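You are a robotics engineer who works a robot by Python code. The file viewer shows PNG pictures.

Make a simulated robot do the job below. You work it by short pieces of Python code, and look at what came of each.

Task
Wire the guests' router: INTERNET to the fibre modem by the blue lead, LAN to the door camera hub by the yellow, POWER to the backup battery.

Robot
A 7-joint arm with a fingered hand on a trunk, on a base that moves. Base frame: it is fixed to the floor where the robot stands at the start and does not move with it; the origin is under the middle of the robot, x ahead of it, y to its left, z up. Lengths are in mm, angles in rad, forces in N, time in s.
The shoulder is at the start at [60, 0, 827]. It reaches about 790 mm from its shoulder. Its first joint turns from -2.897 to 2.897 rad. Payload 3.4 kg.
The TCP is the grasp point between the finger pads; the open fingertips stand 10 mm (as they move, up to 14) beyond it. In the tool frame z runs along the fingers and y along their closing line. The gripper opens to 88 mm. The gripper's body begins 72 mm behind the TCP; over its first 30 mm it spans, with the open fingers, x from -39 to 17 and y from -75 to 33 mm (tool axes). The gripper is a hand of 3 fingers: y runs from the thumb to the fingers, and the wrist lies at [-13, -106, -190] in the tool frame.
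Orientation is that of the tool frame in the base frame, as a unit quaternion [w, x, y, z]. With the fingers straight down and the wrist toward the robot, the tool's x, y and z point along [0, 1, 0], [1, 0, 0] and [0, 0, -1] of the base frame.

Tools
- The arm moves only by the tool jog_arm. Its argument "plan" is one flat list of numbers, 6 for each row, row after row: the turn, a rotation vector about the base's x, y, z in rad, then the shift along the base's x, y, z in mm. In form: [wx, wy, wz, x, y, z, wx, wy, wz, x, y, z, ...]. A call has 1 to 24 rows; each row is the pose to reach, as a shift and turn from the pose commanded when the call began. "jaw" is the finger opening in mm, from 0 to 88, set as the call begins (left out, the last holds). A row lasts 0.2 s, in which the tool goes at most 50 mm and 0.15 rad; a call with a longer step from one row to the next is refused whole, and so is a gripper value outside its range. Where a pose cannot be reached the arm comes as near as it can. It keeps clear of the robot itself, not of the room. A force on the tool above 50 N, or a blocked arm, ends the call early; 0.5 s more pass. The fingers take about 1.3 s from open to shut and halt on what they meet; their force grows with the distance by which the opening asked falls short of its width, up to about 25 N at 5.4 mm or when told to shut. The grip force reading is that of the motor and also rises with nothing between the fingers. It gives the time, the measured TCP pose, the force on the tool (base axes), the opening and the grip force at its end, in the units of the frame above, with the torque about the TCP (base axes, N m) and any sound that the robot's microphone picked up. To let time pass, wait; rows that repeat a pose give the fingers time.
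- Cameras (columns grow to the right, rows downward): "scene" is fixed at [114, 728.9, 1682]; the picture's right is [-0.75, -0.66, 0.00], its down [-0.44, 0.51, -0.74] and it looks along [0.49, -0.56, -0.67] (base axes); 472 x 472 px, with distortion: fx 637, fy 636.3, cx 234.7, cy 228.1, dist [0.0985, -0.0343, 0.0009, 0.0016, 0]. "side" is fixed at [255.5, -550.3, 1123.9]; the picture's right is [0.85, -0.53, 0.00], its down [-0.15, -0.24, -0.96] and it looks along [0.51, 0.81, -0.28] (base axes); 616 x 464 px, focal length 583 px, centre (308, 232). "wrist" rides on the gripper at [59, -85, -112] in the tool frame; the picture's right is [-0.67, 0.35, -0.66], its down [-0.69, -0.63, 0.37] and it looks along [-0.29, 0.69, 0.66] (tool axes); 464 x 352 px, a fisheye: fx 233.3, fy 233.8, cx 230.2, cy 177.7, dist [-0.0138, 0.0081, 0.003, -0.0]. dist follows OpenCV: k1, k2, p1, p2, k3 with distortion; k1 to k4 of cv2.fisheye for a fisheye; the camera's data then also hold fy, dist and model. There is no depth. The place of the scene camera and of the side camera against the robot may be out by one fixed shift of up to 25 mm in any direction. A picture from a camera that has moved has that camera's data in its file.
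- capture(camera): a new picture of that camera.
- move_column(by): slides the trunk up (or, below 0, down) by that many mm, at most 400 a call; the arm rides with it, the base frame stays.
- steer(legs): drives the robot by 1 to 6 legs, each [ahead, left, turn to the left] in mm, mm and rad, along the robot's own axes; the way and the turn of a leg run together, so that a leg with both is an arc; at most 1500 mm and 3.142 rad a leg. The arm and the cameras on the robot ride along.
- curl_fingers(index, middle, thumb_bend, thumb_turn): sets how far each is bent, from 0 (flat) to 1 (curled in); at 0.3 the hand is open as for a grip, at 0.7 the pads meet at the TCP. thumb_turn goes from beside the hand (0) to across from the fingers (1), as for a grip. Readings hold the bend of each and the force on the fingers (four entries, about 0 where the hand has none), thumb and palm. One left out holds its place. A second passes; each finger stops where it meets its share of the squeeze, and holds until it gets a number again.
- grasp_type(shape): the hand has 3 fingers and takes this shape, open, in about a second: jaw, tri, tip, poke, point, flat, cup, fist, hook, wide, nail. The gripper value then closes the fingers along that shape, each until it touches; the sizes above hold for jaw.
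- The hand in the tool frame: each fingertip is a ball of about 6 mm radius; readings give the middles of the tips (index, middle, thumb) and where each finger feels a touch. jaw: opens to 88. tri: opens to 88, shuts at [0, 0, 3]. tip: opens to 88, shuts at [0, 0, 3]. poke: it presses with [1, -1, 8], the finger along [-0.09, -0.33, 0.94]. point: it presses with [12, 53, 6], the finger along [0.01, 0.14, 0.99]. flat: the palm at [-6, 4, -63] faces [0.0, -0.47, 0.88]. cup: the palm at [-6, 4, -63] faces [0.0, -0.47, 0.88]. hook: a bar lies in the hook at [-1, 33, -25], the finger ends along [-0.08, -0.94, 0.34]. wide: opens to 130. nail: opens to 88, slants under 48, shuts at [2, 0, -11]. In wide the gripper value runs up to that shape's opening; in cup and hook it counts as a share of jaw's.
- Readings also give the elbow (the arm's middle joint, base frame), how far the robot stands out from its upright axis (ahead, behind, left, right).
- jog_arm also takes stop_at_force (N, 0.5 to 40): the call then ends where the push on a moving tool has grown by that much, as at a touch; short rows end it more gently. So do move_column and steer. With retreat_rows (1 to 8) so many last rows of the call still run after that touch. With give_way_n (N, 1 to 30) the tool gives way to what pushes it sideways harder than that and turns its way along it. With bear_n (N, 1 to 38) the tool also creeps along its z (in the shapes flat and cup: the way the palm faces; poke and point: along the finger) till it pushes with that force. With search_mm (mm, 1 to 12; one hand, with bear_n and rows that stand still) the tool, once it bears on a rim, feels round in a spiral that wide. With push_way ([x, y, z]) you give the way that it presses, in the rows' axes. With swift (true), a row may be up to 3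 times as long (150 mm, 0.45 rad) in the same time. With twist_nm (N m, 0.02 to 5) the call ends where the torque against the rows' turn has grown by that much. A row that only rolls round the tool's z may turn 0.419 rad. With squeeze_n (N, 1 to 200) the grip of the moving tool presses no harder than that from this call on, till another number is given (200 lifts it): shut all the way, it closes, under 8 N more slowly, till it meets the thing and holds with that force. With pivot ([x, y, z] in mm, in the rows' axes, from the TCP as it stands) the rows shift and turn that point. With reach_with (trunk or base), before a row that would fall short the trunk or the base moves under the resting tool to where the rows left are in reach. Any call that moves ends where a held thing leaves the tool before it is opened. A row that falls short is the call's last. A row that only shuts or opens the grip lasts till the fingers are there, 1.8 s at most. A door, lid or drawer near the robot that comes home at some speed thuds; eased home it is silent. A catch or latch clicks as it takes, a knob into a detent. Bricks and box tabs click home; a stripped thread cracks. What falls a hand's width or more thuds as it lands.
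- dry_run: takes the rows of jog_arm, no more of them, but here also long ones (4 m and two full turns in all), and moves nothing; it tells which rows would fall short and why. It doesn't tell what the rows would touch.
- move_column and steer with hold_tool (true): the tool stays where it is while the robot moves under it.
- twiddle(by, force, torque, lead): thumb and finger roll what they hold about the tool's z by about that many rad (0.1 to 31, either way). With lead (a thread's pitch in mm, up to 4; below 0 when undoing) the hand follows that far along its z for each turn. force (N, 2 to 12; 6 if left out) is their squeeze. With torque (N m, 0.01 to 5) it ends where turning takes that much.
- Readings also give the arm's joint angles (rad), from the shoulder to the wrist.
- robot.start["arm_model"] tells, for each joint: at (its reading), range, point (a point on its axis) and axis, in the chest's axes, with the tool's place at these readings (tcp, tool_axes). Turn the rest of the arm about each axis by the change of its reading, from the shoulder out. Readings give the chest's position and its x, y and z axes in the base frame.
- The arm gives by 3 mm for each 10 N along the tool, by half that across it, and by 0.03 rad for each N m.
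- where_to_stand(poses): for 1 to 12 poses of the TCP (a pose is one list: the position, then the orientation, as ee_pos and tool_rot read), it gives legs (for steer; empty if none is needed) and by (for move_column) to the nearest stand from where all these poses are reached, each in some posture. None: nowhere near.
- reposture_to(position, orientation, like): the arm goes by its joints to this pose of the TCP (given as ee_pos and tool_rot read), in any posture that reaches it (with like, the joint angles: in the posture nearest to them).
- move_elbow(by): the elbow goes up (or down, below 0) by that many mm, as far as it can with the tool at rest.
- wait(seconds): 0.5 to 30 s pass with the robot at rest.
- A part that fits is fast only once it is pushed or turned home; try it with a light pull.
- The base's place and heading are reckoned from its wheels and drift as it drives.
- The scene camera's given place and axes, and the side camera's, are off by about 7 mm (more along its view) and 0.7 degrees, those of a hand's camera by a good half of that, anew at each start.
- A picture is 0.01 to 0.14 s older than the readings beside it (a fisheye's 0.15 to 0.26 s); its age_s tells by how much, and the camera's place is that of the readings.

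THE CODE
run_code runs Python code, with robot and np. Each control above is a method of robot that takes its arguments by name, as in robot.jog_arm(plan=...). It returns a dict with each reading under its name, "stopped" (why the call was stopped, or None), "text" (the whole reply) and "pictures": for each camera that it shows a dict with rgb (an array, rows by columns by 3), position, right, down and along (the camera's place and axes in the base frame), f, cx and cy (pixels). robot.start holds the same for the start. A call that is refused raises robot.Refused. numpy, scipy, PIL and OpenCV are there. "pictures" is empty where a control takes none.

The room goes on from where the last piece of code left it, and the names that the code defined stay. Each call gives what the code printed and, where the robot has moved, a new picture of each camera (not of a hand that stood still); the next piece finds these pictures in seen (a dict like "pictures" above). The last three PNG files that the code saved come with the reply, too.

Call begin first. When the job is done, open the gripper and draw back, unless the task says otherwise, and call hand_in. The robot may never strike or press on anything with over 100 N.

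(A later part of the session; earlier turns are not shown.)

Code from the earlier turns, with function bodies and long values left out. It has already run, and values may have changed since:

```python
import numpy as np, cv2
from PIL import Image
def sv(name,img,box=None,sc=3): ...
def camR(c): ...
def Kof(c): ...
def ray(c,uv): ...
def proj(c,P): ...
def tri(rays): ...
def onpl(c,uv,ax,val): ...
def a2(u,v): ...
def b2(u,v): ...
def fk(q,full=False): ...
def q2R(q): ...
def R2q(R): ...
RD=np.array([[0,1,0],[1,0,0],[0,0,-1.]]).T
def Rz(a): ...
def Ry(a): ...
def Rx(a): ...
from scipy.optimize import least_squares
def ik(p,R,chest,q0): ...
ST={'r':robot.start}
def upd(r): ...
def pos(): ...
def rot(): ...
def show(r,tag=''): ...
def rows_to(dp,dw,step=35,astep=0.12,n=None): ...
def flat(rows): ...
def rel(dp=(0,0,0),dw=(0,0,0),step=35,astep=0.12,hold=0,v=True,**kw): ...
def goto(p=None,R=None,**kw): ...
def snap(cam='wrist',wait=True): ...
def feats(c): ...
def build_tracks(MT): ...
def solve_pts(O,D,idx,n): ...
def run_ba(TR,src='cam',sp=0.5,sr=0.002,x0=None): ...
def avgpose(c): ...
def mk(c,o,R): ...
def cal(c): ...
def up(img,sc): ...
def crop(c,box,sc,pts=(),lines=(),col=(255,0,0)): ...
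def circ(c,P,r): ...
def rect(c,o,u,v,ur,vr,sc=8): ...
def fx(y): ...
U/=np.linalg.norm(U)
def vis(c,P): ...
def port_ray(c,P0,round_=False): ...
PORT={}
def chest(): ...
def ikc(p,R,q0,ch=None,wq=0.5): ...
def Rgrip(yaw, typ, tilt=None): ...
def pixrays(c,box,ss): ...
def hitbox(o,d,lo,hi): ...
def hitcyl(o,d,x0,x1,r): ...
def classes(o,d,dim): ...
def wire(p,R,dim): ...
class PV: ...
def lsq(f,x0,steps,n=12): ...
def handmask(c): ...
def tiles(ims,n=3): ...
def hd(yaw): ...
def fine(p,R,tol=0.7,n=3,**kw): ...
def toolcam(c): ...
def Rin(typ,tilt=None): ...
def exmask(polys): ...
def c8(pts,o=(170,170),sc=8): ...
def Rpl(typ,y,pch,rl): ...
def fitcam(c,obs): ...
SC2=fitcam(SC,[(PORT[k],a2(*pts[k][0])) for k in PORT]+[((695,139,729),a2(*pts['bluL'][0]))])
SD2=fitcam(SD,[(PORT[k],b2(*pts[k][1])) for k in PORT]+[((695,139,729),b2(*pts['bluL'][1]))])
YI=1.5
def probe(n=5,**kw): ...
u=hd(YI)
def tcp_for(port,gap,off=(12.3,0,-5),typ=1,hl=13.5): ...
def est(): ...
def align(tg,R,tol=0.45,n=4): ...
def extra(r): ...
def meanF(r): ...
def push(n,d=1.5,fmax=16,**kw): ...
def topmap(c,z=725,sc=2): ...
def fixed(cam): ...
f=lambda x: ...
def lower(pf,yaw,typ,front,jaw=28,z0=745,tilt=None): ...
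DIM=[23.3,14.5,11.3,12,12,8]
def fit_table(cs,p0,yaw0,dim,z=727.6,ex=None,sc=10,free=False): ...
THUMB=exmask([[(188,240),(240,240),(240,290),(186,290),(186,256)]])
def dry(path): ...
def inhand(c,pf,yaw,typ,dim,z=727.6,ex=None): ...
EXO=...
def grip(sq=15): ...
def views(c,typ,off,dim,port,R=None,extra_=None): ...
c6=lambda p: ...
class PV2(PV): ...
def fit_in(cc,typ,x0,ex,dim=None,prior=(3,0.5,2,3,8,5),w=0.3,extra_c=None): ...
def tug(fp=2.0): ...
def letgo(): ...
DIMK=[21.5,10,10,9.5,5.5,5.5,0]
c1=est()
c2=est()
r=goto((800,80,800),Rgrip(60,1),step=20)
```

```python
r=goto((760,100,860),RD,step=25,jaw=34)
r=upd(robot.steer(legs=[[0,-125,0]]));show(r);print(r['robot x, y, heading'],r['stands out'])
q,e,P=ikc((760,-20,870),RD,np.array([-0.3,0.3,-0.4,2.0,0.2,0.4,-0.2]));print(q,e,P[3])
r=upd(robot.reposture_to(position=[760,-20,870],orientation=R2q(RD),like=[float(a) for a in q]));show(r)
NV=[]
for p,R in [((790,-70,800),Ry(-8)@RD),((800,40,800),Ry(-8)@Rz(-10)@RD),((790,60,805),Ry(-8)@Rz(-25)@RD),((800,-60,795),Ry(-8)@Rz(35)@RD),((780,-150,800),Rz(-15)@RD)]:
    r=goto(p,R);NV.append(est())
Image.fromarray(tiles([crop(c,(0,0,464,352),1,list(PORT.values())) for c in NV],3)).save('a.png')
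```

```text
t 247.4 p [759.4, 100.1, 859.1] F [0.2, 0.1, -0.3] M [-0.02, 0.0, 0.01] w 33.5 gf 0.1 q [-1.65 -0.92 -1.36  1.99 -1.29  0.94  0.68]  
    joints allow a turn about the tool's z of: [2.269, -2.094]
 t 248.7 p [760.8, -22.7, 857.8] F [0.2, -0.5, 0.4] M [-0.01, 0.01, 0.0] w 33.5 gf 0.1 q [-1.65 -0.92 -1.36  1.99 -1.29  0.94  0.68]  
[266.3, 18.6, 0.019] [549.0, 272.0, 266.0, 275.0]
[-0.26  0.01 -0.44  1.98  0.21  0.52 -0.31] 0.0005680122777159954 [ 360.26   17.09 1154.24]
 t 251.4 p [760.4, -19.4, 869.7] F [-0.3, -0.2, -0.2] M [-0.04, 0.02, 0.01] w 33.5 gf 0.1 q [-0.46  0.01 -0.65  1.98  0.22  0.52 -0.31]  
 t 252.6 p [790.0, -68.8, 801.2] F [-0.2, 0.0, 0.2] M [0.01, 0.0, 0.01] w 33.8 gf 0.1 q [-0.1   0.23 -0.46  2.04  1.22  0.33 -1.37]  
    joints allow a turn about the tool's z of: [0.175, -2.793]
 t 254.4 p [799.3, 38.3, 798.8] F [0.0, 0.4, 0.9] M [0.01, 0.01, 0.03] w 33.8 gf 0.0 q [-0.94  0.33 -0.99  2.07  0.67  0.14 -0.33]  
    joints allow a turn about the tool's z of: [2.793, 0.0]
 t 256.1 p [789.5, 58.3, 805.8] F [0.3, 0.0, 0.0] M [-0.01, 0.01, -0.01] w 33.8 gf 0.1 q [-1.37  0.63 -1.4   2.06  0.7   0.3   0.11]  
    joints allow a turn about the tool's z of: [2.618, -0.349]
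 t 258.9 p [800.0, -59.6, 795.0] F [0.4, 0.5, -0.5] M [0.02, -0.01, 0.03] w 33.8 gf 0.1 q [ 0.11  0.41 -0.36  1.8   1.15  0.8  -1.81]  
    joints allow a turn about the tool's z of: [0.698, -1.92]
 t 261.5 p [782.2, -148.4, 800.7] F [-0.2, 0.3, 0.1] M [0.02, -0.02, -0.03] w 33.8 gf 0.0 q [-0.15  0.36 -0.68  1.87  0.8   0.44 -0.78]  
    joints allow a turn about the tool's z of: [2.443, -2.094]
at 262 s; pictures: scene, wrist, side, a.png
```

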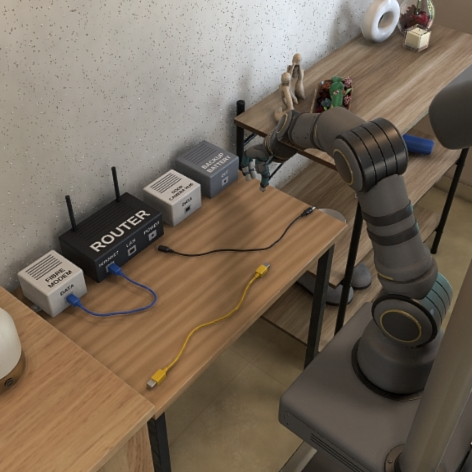

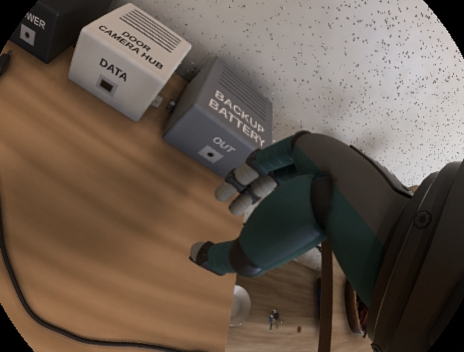

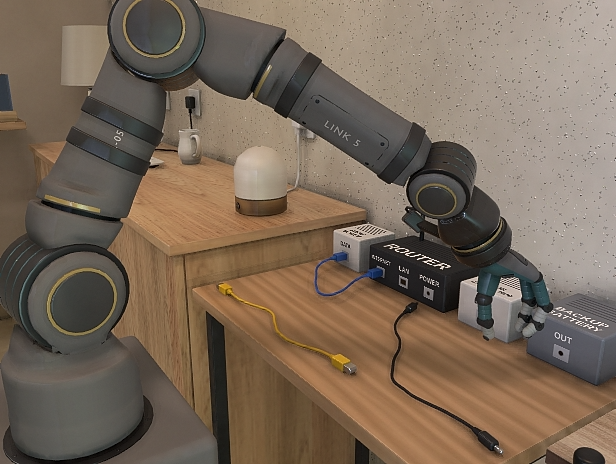

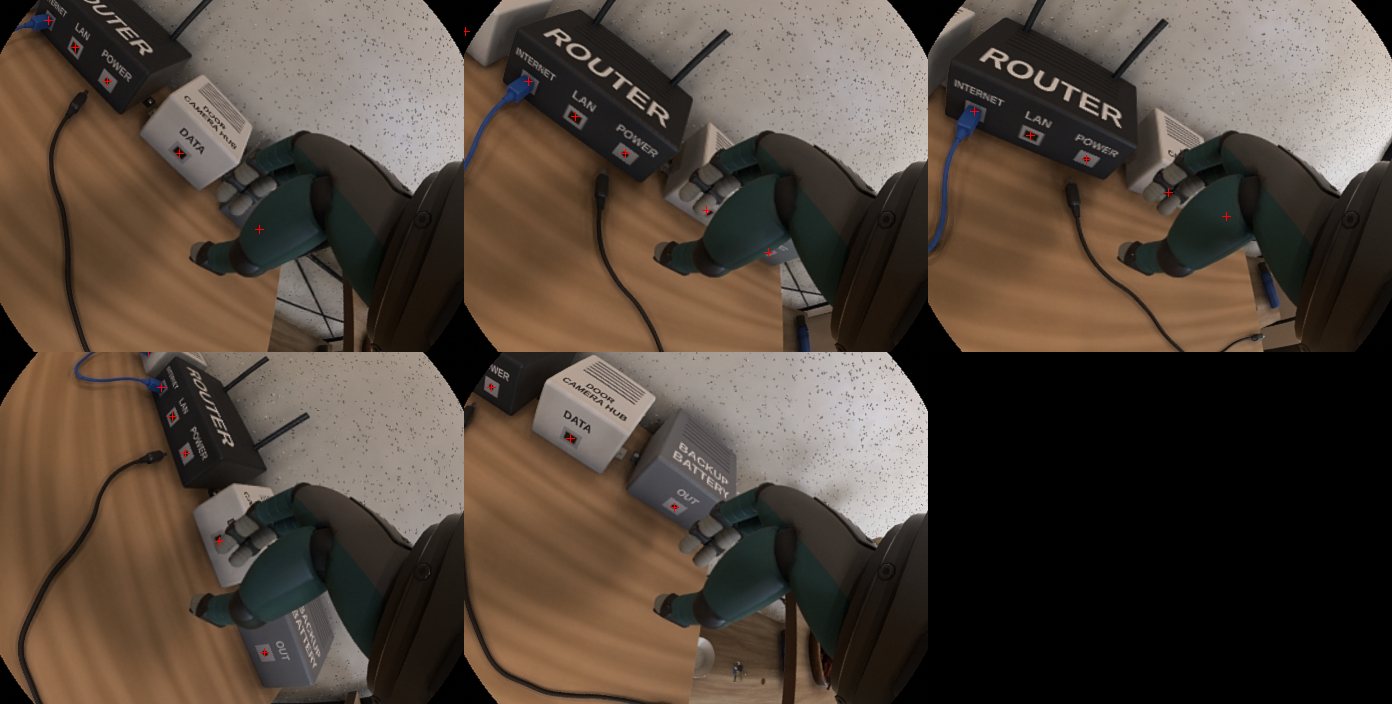

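```python
def reloc(obs):
    global YI,u,U,SC2,SD2
    rs=[]
    for c,names in obs:
        for k in names:
            o,d=port_ray(c,PORT[k]);rs.append((k,o,d));print(k,(o+d*(PORT[k][0]-o[0])/d[0]-PORT[k])[1:],end='; ')
        print()
    cen=np.mean([PORT[k] for k,_,_ in rs],0)
    T=lambda x,P:cen+Rz(x[3])@(P-cen)+x[:3]
    f=lambda x:np.r_[np.concatenate([np.cross(T(x,PORT[k])-o,d) for k,o,d in rs])/0.5,x[2]/0.3,x[3]/0.5]
    r=least_squares(f,np.zeros(4));print('offset',r.x,np.sqrt(np.diag(np.linalg.inv(r.jac.T@r.jac))),r.cost)
    for k in PORT: PORT[k]=T(r.x,PORT[k])
    YI+=r.x[3];u=hd(YI);U=-hd(YI+90)
    SC2=mk(SC2,T(r.x,SC2['position']),Rz(r.x[3])@camR(SC2));SD2=mk(SD2,T(r.x,SD2['position']),Rz(r.x[3])@camR(SD2))
    for k,o,d in rs: print(k,(o+d*(PORT[k][0]-o[0])/d[0]-PORT[k])[1:],end='; ')
    print(PORT,YI)
reloc([(NV[0],['lan','pow','hub']),(NV[1],['lan','pow']),(NV[2],['lan','pow']),(NV[3],['lan','pow','bat']),(NV[4],['pow','hub','bat'])])
r=goto((660,15,790),Rgrip(-88,-1),jaw=32);print(r['elbow'])
c=est();cY=c
pf,yaw=fit_table([cY],(647,-19),-88,DIM,ex=THUMB)
```

```text
lan [ 0.26 -0.03]; pow [0.07 0.18]; hub [0.04 0.41]; 
lan [-0.24 -1.61]; pow [-0.69 -1.34]; 
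lan [-0.33 -0.49]; pow [-0.52 -0.2 ]; 
lan [-0.65  0.27]; pow [-0.77  0.31]; bat [-1.08  0.24]; 
pow [0.14 0.9 ]; hub [0.34 1.07]; bat [1.09 1.39]; 
offset [-0.07 -0.24  0.13  0.23] [0.25 0.16 0.21 0.11] 12.567288697023132
lan [0.11 0.24]; pow [0.2  0.23]; hub [0.26 0.08]; lan [-0.09 -1.28]; pow [-0.4  -1.26]; lan [-0.07 -0.11]; pow [-0.19 -0.1 ]; lan [-0.9  0.5]; pow [-0.69  0.35]; bat [-1.25 -0.47]; pow [0.18 1.  ]; hub [0.63 0.69]; bat [0.92 0.48]; {'modem': array([867.45, 306.01, 745.1 ]), 'inet': array([870.87, 201.14, 744.86]), 'lan': array([872.84, 141.17, 744.8 ]), 'pow': array([874.37,  81.26, 744.83]), 'hub': array([877.53, -28.43, 744.83]), 'bat': array([ 881.58, -158.3 ,  744.41])} 1.7341913789232013
 t 264.0 p [655.8, 14.9, 790.9] F [0.1, 0.5, 0.2] M [0.03, 0.02, -0.01] w 32.2 gf 0.1 q [-0.36 -0.26 -0.34  2.53 -0.81  0.29  0.66]  
    joints allow a turn about the tool's z of: [3.665, 0.0]
[292.5, -1.6, 1155.1]
plug [646.5  -14.46 727.6 ] -81.76111997854333 5.44468638548582
at 265 s; pictures: scene, wrist, side, a.png
```

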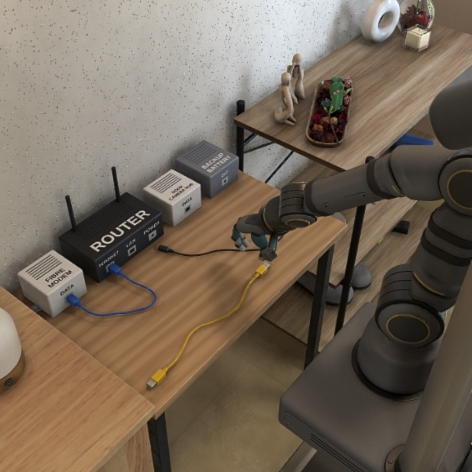

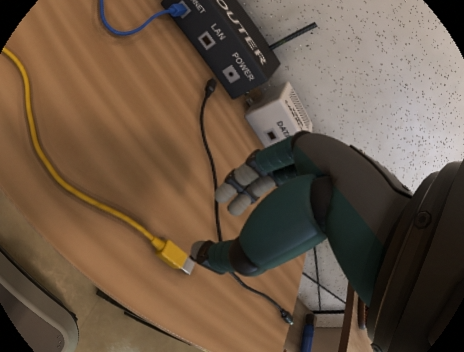

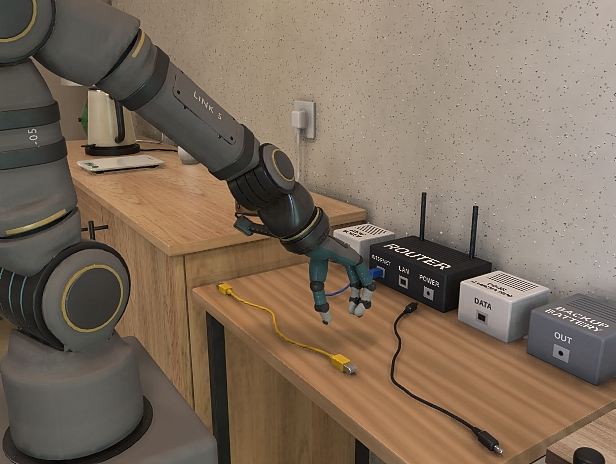

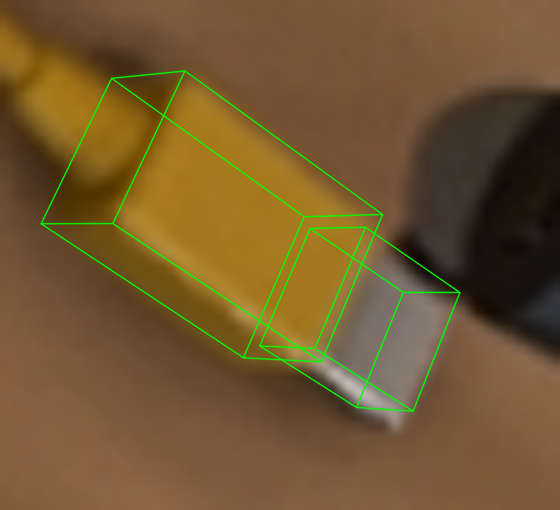

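```python
r=upd(robot.move_column(by=-110,hold_tool=True));show(r);print(r['elbow'])
r=goto((655,-12,780),Rgrip(-88,-1));c=est();cY2=c
pf,yaw=fit_table([cY,cY2],(645.3,-15.5),-88,DIM,ex=THUMB)
dry([((645,0,732),Rgrip(yaw,-1)),((645,0,770),Rgrip(yaw,-1)),((750,-10,780),Rgrip(-45,-1)),((820,-28,760),Rgrip(0,-1)),((864,-28,749),Rgrip(1.5,-1))])
```

```text
t 266.8 p [655.8, 14.1, 788.9] F [0.7, -0.3, -0.7] M [0.02, 0.02, -0.03] w 32.2 gf 0.0 q [-0.48 -0.48 -0.37  2.3  -0.54  0.71  0.35]  
[248.7, -36.5, 1032.3]
 t 267.4 p [655.4, -11.3, 780.1] F [0.5, -0.7, -0.3] M [0.01, -0.01, 0.0] w 32.2 gf 0.0 q [-0.48 -0.5  -0.46  2.33 -0.54  0.66  0.25]  
    joints allow a turn about the tool's z of: [2.967, -3.316]
plug [644.8 -13.8 727.6] -86.5522753139037 16.144990103638612
every row is in reach
fingertips at the last pose, as now bent (base frame): [[859.0, -7.0, 745.0], [873.0, -6.0, 747.0], [865.0, -52.0, 746.0]]
at 268 s; pictures: scene, wrist, side, a.png
```

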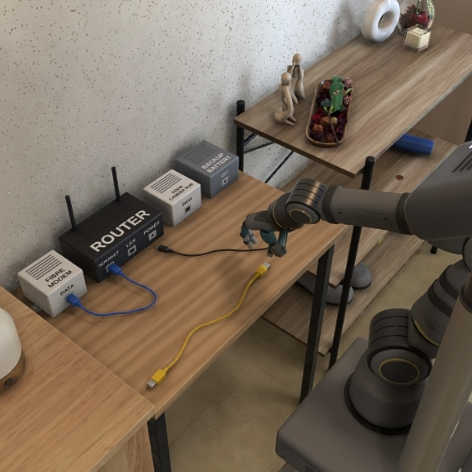

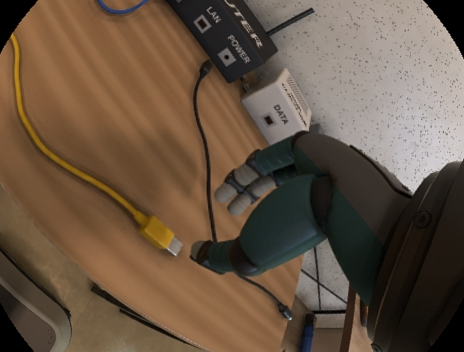

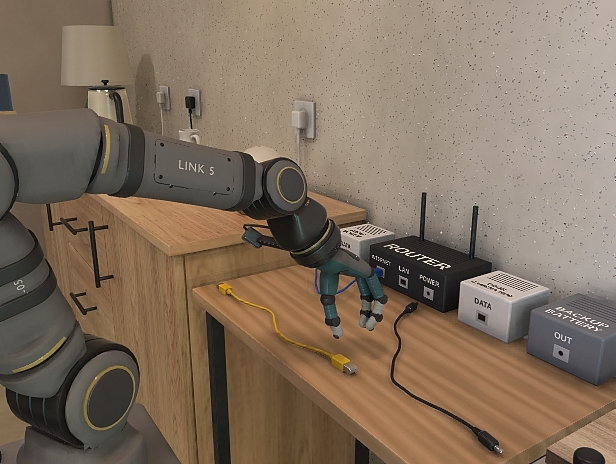

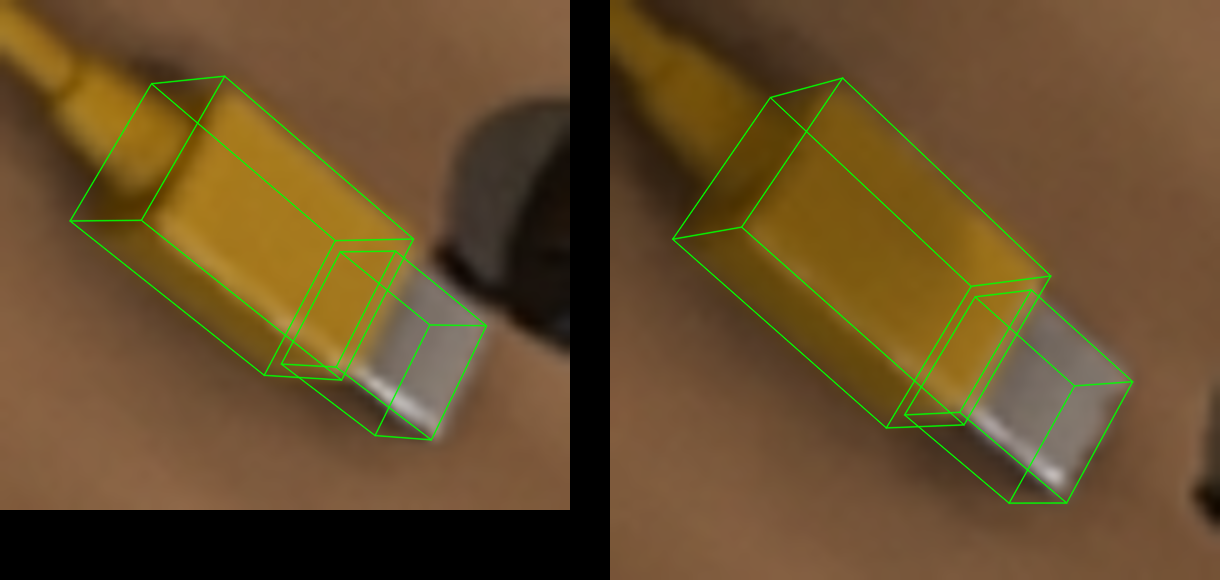

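```python
pf=np.array([644.8,-14.3,727.6]);yaw=-87
c=lower(pf,yaw,-1,15.6,jaw=32)
p,y,o=inhand(c,pf,yaw,-1,DIM,ex=EXO)
```

```text
above [643.87   0.15 745.45] [643.98   1.28 745.  ]
 t 275.6 p [645.5, 1.9, 730.8] F [0.8, -0.3, 1.4] M [0.03, -0.01, 0.01] w 32.2 gf 0.0 q [-0.41 -0.46 -0.4   2.48 -0.6   0.5   0.35]  
    touch: [[9.5, 23.4, 10.6], -, -] | joints allow a turn about the tool's z of: [2.793, -3.665]
[1.8, 0.0, 0.0, 0.0, 0.1, 0.1]
[645.15   1.79 730.48] [0.31 0.82 3.56]
plug [644.44 -14.51 727.6 ] -87.95505630357307 12.450938652473116
offset in grip frame [16.21 -1.67 -2.96] yaw diff -1.289669445134919
at 276 s; pictures: scene, wrist, side, a.png
```

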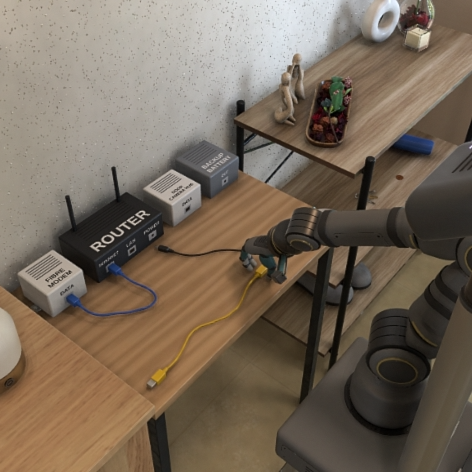

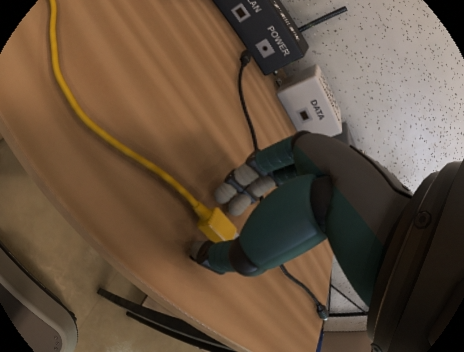

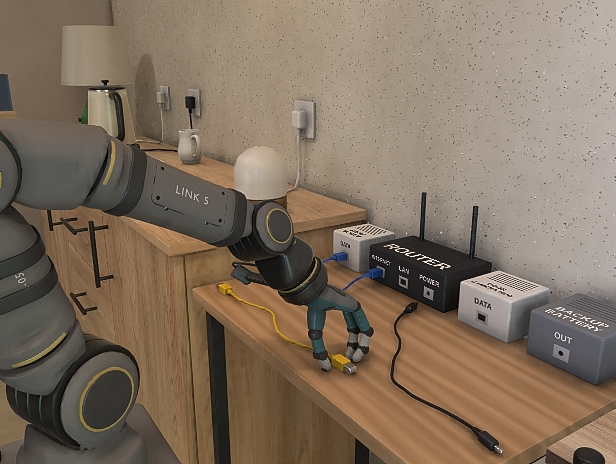

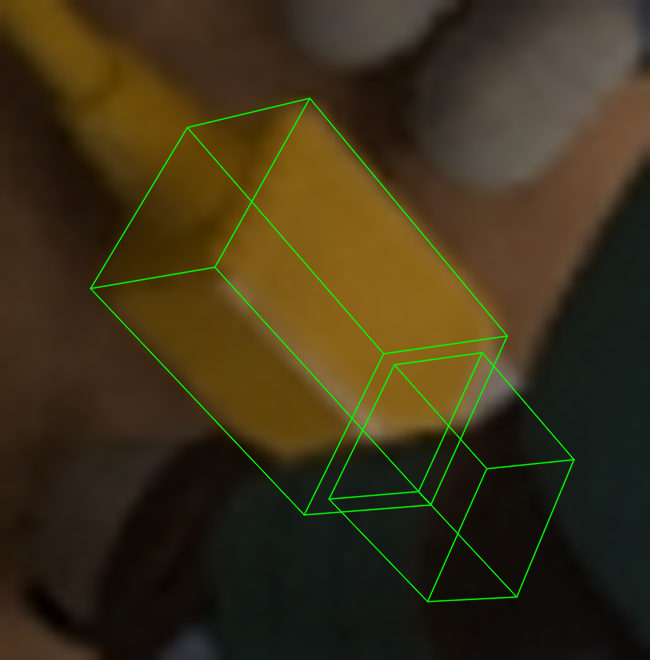

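```python
rel((-1.3,-0.7,1.1),v=False);grip(15)
c1=est()
r=rel((0,0,35),step=7)
r=goto((720,-20,775),Rgrip(-80,-1),step=12,astep=0.06)
r=upd(robot.move_column(by=90,hold_tool=True));show(r)
r=goto((790,-35,770),Rgrip(-60,-1),step=12,astep=0.06);print(r['elbow'])
c2=est()
pinR=Rin(-1)@np.array([15.5,0,-3.6])
Image.fromarray(tiles([crop(toolcam(cc),(170,170,270,270),7,[],wire(pinR,Rin(-1),DIM),(0,255,0)) for cc in (c1,c2)],2)).save('a.png')
Image.fromarray(topmap(fixed('scene'))).save('b.png')
```

```text
t 280.2 p [643.3, 1.7, 730.7] F [0.3, 0.9, 1.7] M [-0.02, -0.03, -0.01] w 13.7 gf 13.7 q [-0.41 -0.47 -0.4   2.49 -0.61  0.5   0.35]  
    mean force: [0.27, -0.12, 1.28] | touch: [[4.3, 8.1, 3.5], [-9.4, 8.6, 2.0], [-0.4, -8.0, 2.2]] | joints allow a turn about the tool's z of: [2.793, -3.665]
[8.5, 3.2, 0.1, 0.0, 10.7, 0.0] [[4.6, 11.2, 3.0], [-8.8, 12.9, 2.9], [-0.1, -10.8, 2.1]]
 t 282.1 p [643.2, -0.3, 765.6] F [0.2, -0.5, 0.5] M [-0.02, -0.03, -0.01] w 12.6 gf 14.9 q [-0.44 -0.53 -0.4   2.41 -0.56  0.63  0.29]  
    touch: [[4.3, 8.6, 2.4], [-8.9, 7.6, 3.0], [0.1, -7.6, 2.3]] | joints allow a turn about the tool's z of: [2.793, -3.491]
 t 284.1 p [721.0, -20.3, 775.7] F [0.1, 0.4, -0.4] M [-0.01, 0.0, 0.0] w 12.6 gf 14.9 q [-0.75 -0.24 -0.82  2.1  -0.26  0.55 -0.15]  
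    touch: [[4.9, 8.3, 2.3], [-9.4, 7.9, 2.3], [-0.3, -6.6, 2.1]] | joints allow a turn about the tool's z of: [2.967, -2.269]
 t 286.0 p [720.1, -18.6, 775.1] F [-0.1, 0.6, 0.5] M [-0.01, -0.02, -0.01] w 12.7 gf 15.5 q [-1.03 -0.04 -1.18  2.27  0.18  0.24 -0.53]  
    touch: [[4.2, 8.5, 3.3], [-9.2, 7.7, 1.4], [0.1, -6.6, 1.6]]
 t 288.2 p [793.2, -36.1, 769.1] F [0.4, -1.5, 0.1] M [0.02, 0.0, -0.06] w 12.7 gf 14.7 q [-0.42  0.41 -0.81  1.9   1.17  0.68 -1.68]  
    touch: [[4.3, 8.3, 3.5], [-9.2, 7.9, 1.7], [-0.3, -7.3, 2.1]] | joints allow a turn about the tool's z of: [3.316, -2.443]
[447.5, 52.8, 1105.9]
at 289 s; pictures: scene, wrist, side, a.png, b.png
```

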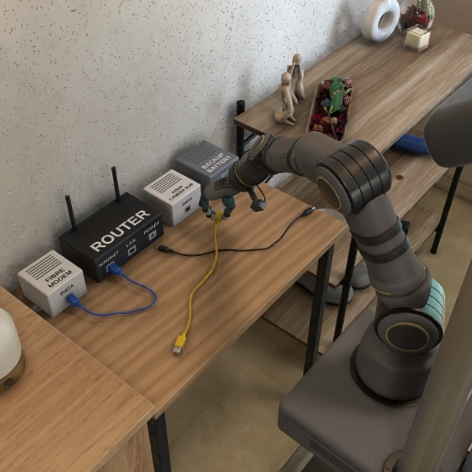

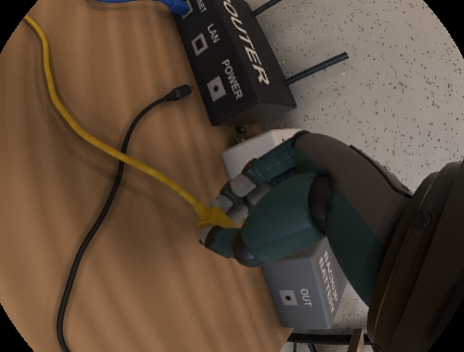

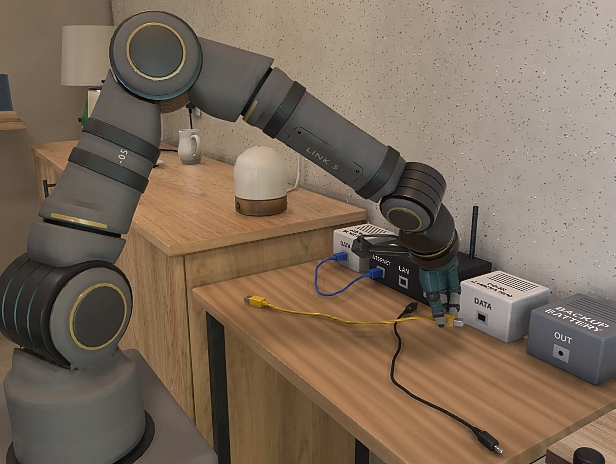

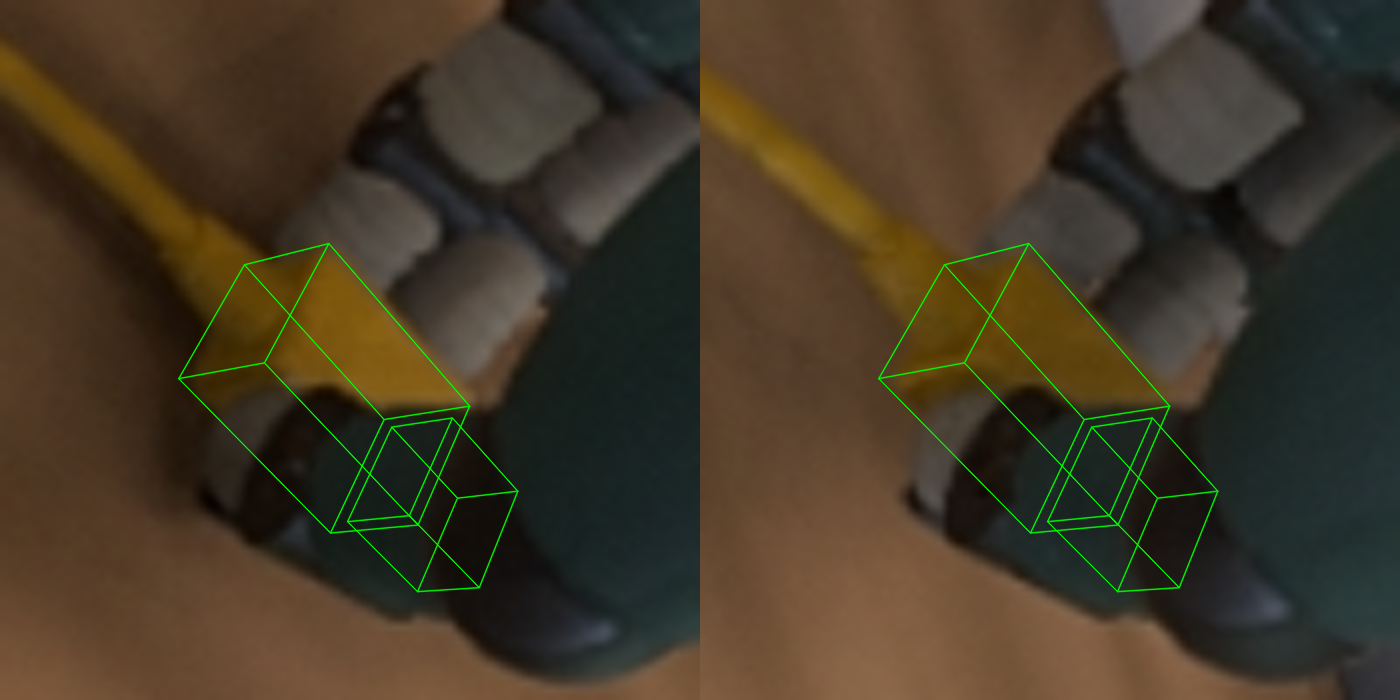

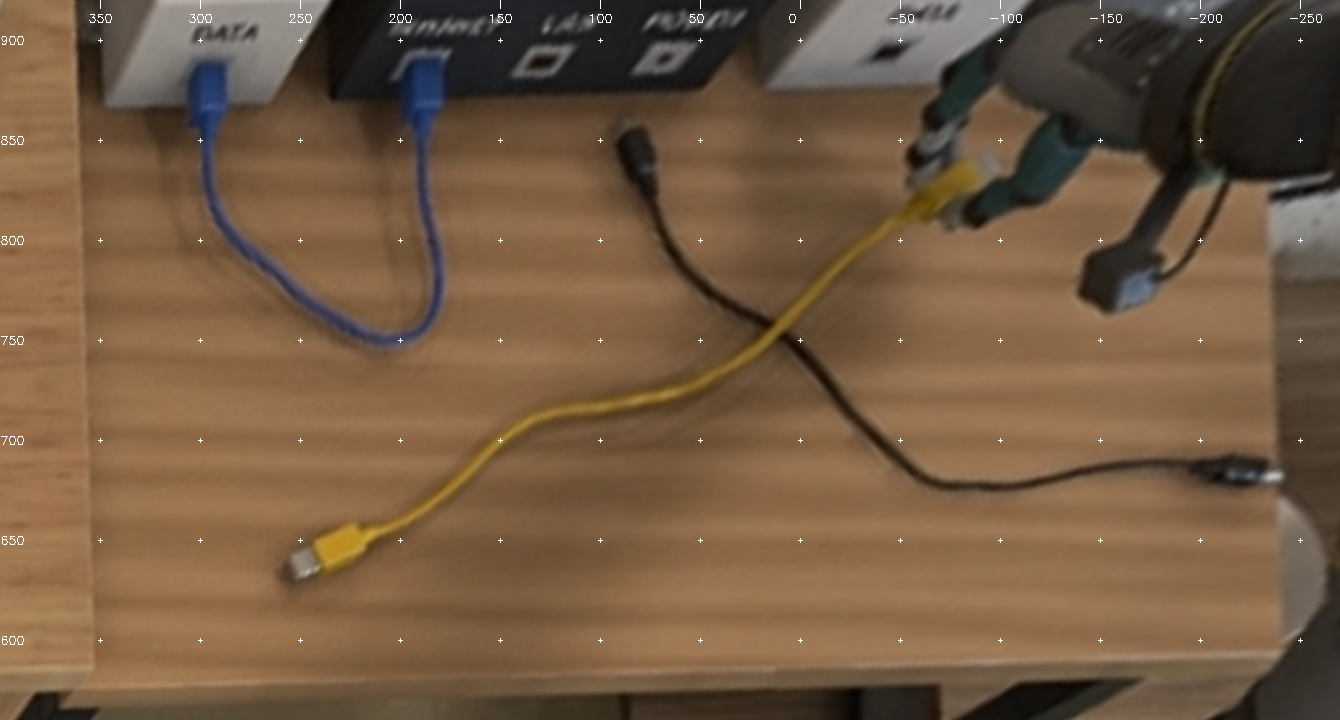

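```python
offR=(15.8,0.3,-3.5);Rg=Rgrip(YI,-1)
r=goto((815,-32,762),Rgrip(-25,-1),step=10,astep=0.06);print(r['elbow'])
r=goto(tcp_for('hub',18,offR)+[0,0,1],Rg,step=8,astep=0.06,stop_at_force=6);print(r['elbow'],r['finger forces'],r['fingertips'])
c=est();print(c['p']);views(c,-1,offR,DIM,'hub')
```

```text
t 291.3 p [813.0, -31.4, 762.0] F [-0.3, 1.0, 0.7] M [-0.02, 0.02, -0.02] w 12.6 gf 14.9 q [-0.15  0.65 -0.67  1.54  1.16  1.18 -2.1 ]  
    touch: [[4.3, 7.2, 3.3], [-10.2, 8.4, 3.4], [-0.1, -7.4, 1.6]] | joints allow a turn about the tool's z of: [1.396, -1.396]
[505.5, 31.2, 1068.2]
 t 293.5 p [830.0, -31.7, 750.3] F [-0.5, -0.2, 0.3] M [-0.03, 0.0, -0.01] w 12.6 gf 15.3 q [ 0.03  0.9  -0.55  1.11  1.06  1.51 -2.31]  
    touch: [[3.4, 7.4, 3.1], [-9.8, 8.6, 2.6], [0.3, -8.0, 2.5]] | joints allow a turn about the tool's z of: [1.745, -0.698]
[544.6, 4.2, 1014.3] [9.5, 2.9, 0.1, 0.1, 12.4, 0.1] [[4.6, 9.6, 3.3], [-9.3, 12.0, 2.9], [0.1, -12.4, 2.5]]
[829.96 -31.29 750.48]
at 294 s; pictures: scene, wrist, side, a.png
```

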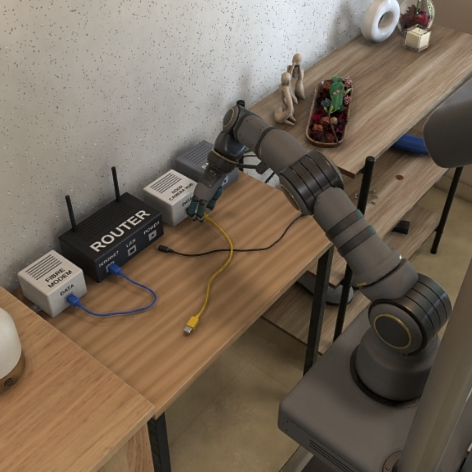

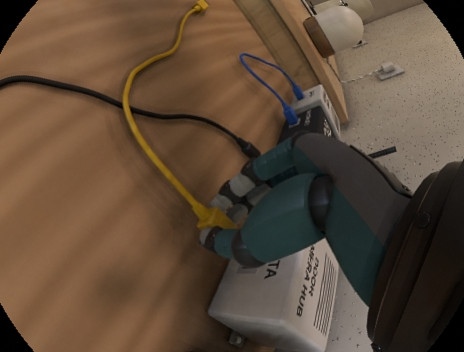

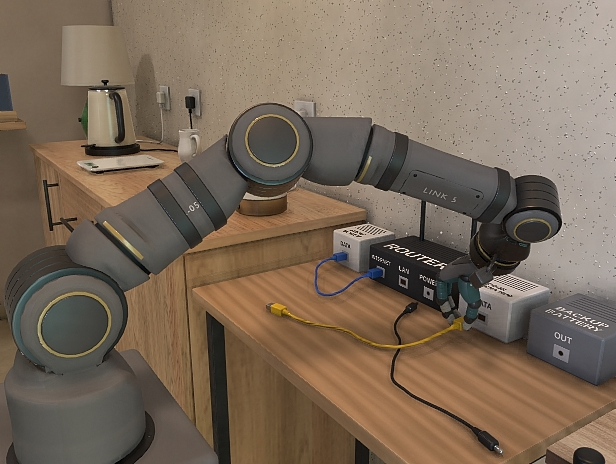

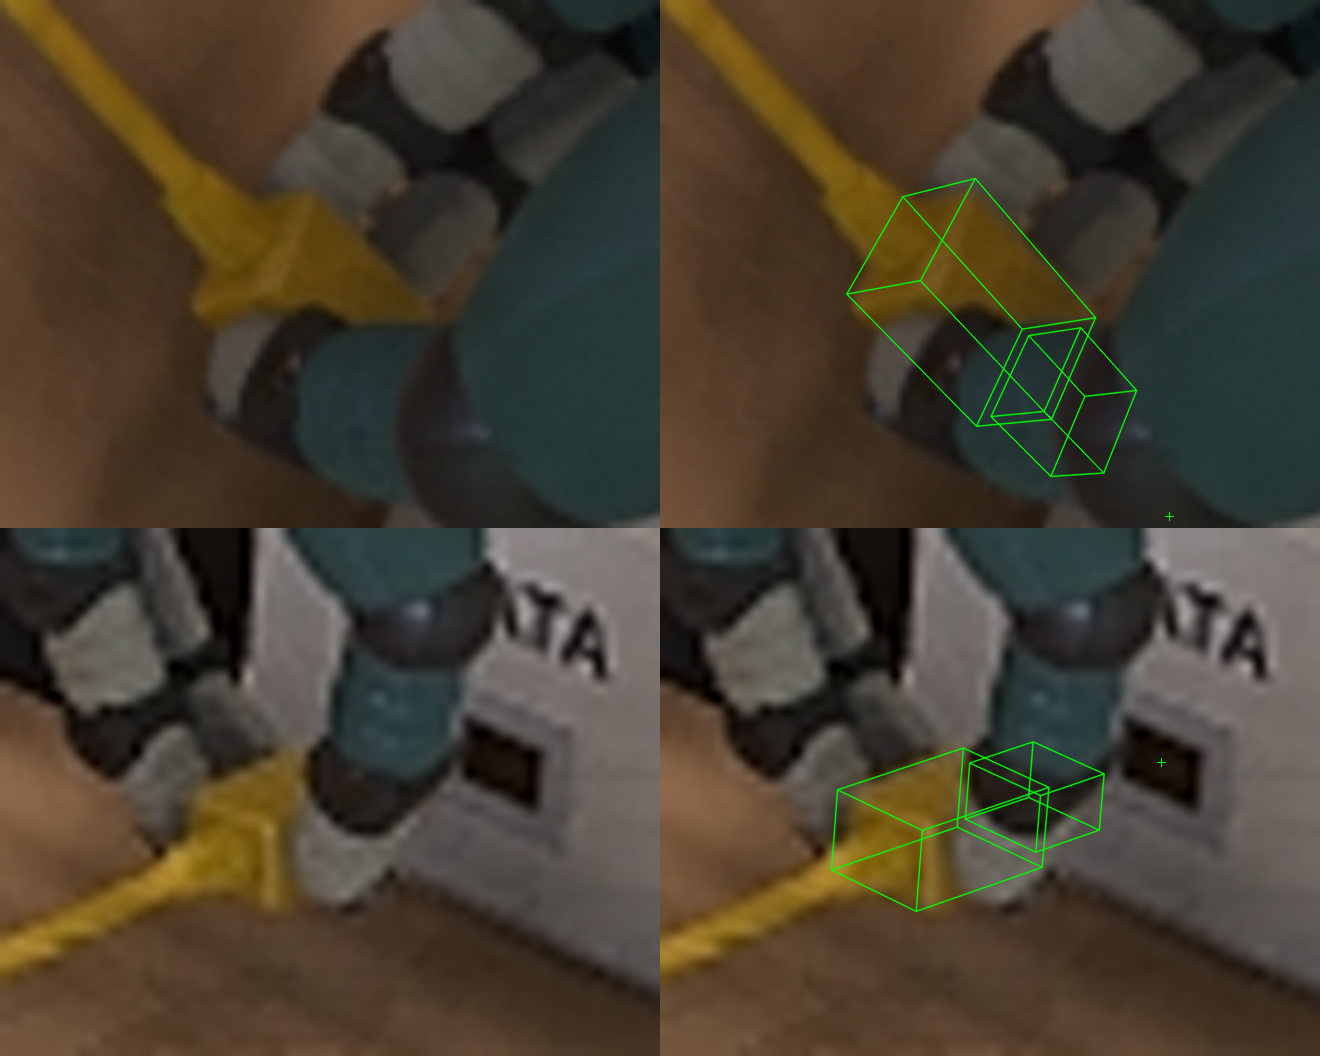

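```python
def tcp_tip(port,gap,tip,dyaw=0,dpitch=0):
    return PORT[port]-gap*u-Rz(YI+dyaw)@Ry(-dpitch)@np.array(tip)
tipR=(30.6,2.7,-3.5);Rg=Rgrip(YI-4,-1)
r=goto(tcp_tip('hub',6,tipR,-4),Rg,step=5,stop_at_force=4,v=False)
c=align(tcp_tip('hub',4,tipR,-4),Rg);print(ST['r']['fingertips'])
print('flush at TCP',tcp_tip('hub',-13.5,tipR,-4))
push(7,d=1.8,fmax=5)
c=est();print(c['p'],ST['r']['fingertips']);views(c,-1,(17,1.5,-3.5),DIM,'hub',Rz(5))
```

```text
err [ 2.82 -2.2  -1.16] [-0.4  -0.01 -0.29]
  err [-0.06 -0.23  1.48] [0.27 0.06 0.3 ]
  err [ 0.95  1.02 -1.1 ] [-0.12 -0.   -0.07]
  err [-0.56 -0.73  2.16] [-0.14  0.06 -0.07]
[[4.6, 9.6, 3.3], [-9.2, 12.2, 2.1], [0.1, -12.4, 2.5]]
flush at TCP [860.34 -29.51 748.33]
[844.6, -31.7, 748.9] [ 0.34 -0.02 -0.13] [9.6, 2.3, 0.0, 0.0, 11.8, 0.0] ['touch: [[3.6, 7.1, 2.8], [-9.0, 7.2, 1.9], [1.5, -8.6, 1.7]]'] []
[848.2, -31.8, 750.6] [0.33 0.18 0.12] [9.3, 2.8, 0.1, 0.0, 12.0, 0.1] ['touch: [[3.9, 6.3, 3.9], [-9.1, 6.8, 1.9], [0.6, -7.7, 2.2]]'] []
[847.4, -31.3, 750.2] [ 0.11  0.   -0.14] [9.4, 2.8, 0.0, 0.1, 12.0, 0.2] ['touch: [[3.4, 6.5, 3.2], [-10.1, 7.2, 1.5], [-0.3, -8.2, 1.3]]'] []
[850.0, -31.2, 749.6] [-2.79  0.45  0.24] [9.8, 2.6, 0.0, 0.0, 11.9, 0.0] ['touch: [[4.3, 6.8, 2.9], [-8.6, 8.5, 2.7], [-0.7, -8.5, 3.4]]'] []
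[851.6, -30.8, 749.8] [-7.01  1.02  0.99] [10.1, 2.7, 0.0, 0.0, 11.7, 0.1] ['touch: [[5.1, 6.6, 3.1], [-7.8, 7.0, 3.3], [0.4, -8.0, 2.1]]'] []
[850.75 -30.8  749.54] [[4.6, 9.6, 3.3], [-8.2, 11.0, 1.8], [1.4, -11.9, 1.9]]
at 307 s; pictures: scene, wrist, side, a.png
```

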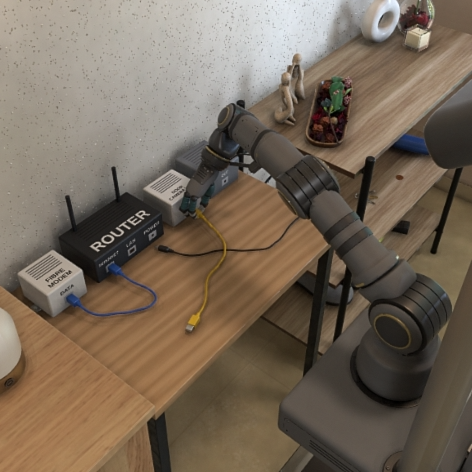

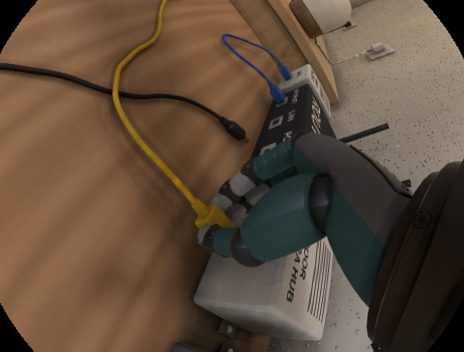

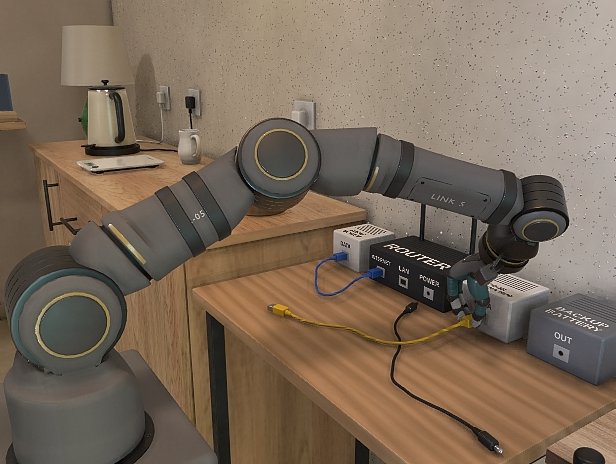

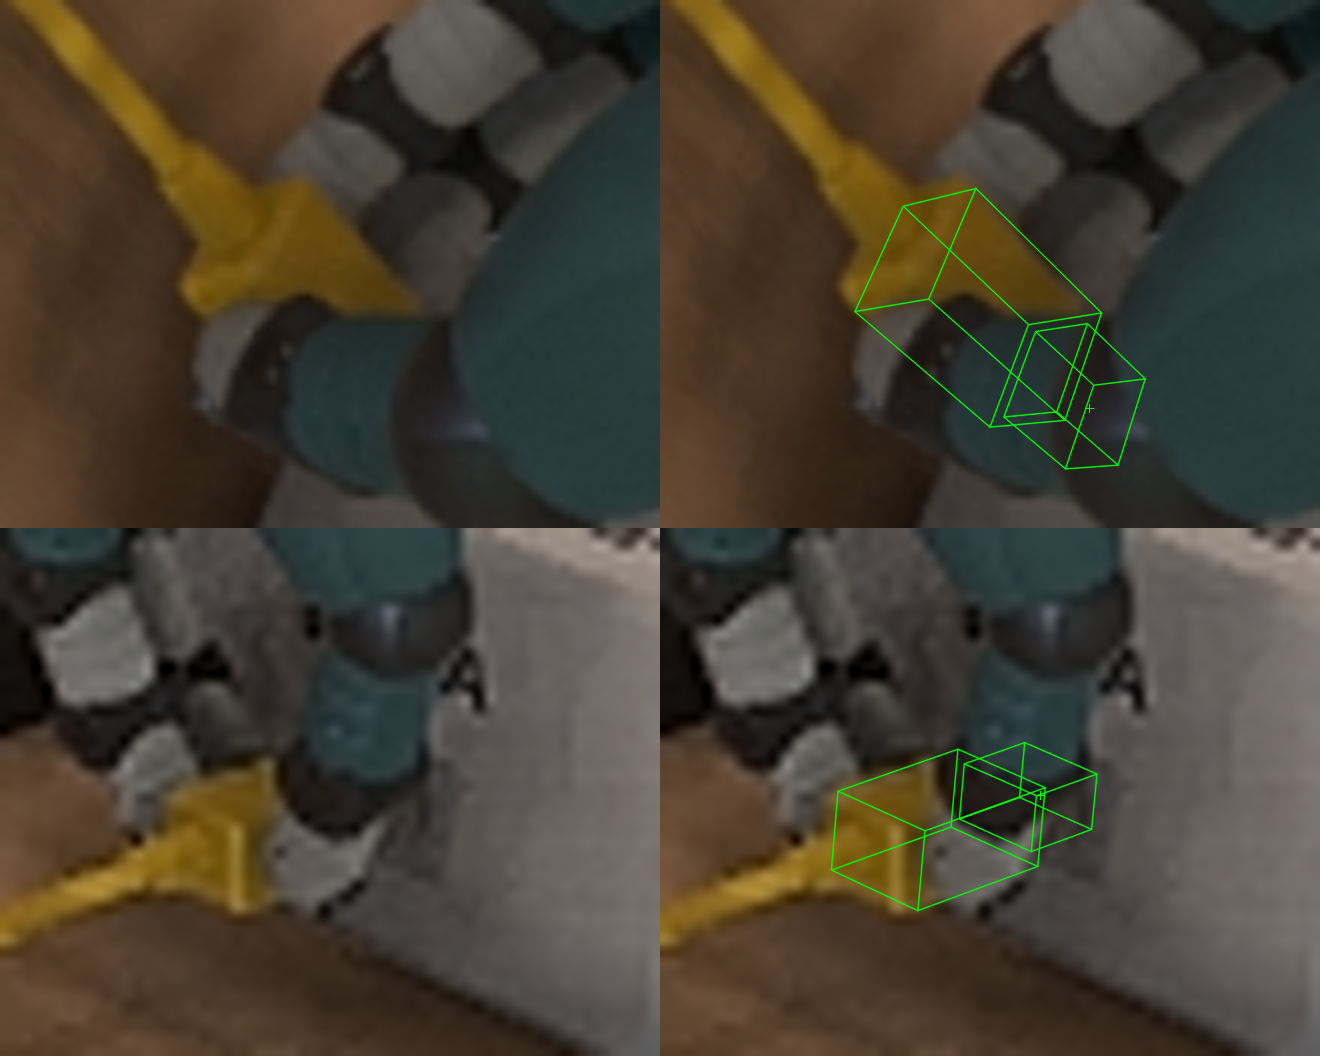

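```python
r=rel(-4.5*u,step=1.5,v=False);c=est();print(c['p'],meanF(ST['r']),ST['r']['fingertips'])
r=rel((0,1.3,-0.6),v=False);c=est();print(c['p'],meanF(ST['r']))
views(c,-1,(16.5,1.2,-3.5),DIM,'hub',Rz(4));import shutil;shutil.copy('a.png','b.png')
push(5,d=1.5,fmax=5)
c=est();print(c['p'],ST['r']['fingertips']);views(c,-1,(16.5,1.2,-3.5),DIM,'hub',Rz(4))
```

```text
[849.77 -30.78 748.57] [-0.55 -0.06  0.38] [[4.6, 9.6, 3.3], [-8.3, 12.2, 3.4], [0.3, -11.7, 1.8]]
[849.27 -29.91 748.78] [-0.08  0.27 -0.28]
[849.6, -29.2, 747.5] [-0.05  0.1  -0.31] [9.1, 3.1, 0.0, 0.0, 12.1, 0.0] ['touch: [[4.3, 6.3, 3.1], [-9.5, 8.3, 3.1], [-0.2, -7.5, 1.4]]'] []
[851.2, -30.4, 748.6] [-0.32  0.89  0.08] [9.3, 3.5, 0.0, 0.0, 11.8, 0.0] ['touch: [[3.5, 6.7, 3.0], [-9.6, 8.0, 3.4], [0.1, -7.5, 2.3]]'] []
[853.1, -30.2, 748.7] [-3.74  1.76  0.45] [9.4, 3.9, 0.0, 0.0, 11.7, 0.0] ['touch: [[4.5, 7.5, 3.2], [-9.4, 7.8, 2.6], [0.4, -8.3, 1.5]]'] []
[852.9, -28.9, 748.9] [-3.3   0.76 -0.85] [9.5, 3.5, 0.0, 0.1, 11.7, 0.1] ['touch: [[3.6, 6.9, 3.5], [-8.3, 8.0, 2.4], [0.5, -8.1, 2.0]]'] []
[854.3, -29.5, 748.4] [-5.1   1.48 -0.54] [9.8, 3.9, 0.0, 0.1, 11.5, 0.0] ['touch: [[4.5, 6.5, 2.7], [-10.7, 7.4, 2.2], [1.4, -8.7, 1.9]]'] []
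[853.92 -29.78 747.53] [[4.6, 9.6, 3.3], [-10.4, 12.4, 1.4], [-0.1, -10.6, 2.4]]
at 316 s; pictures: scene, wrist, side, b.png, a.png
```

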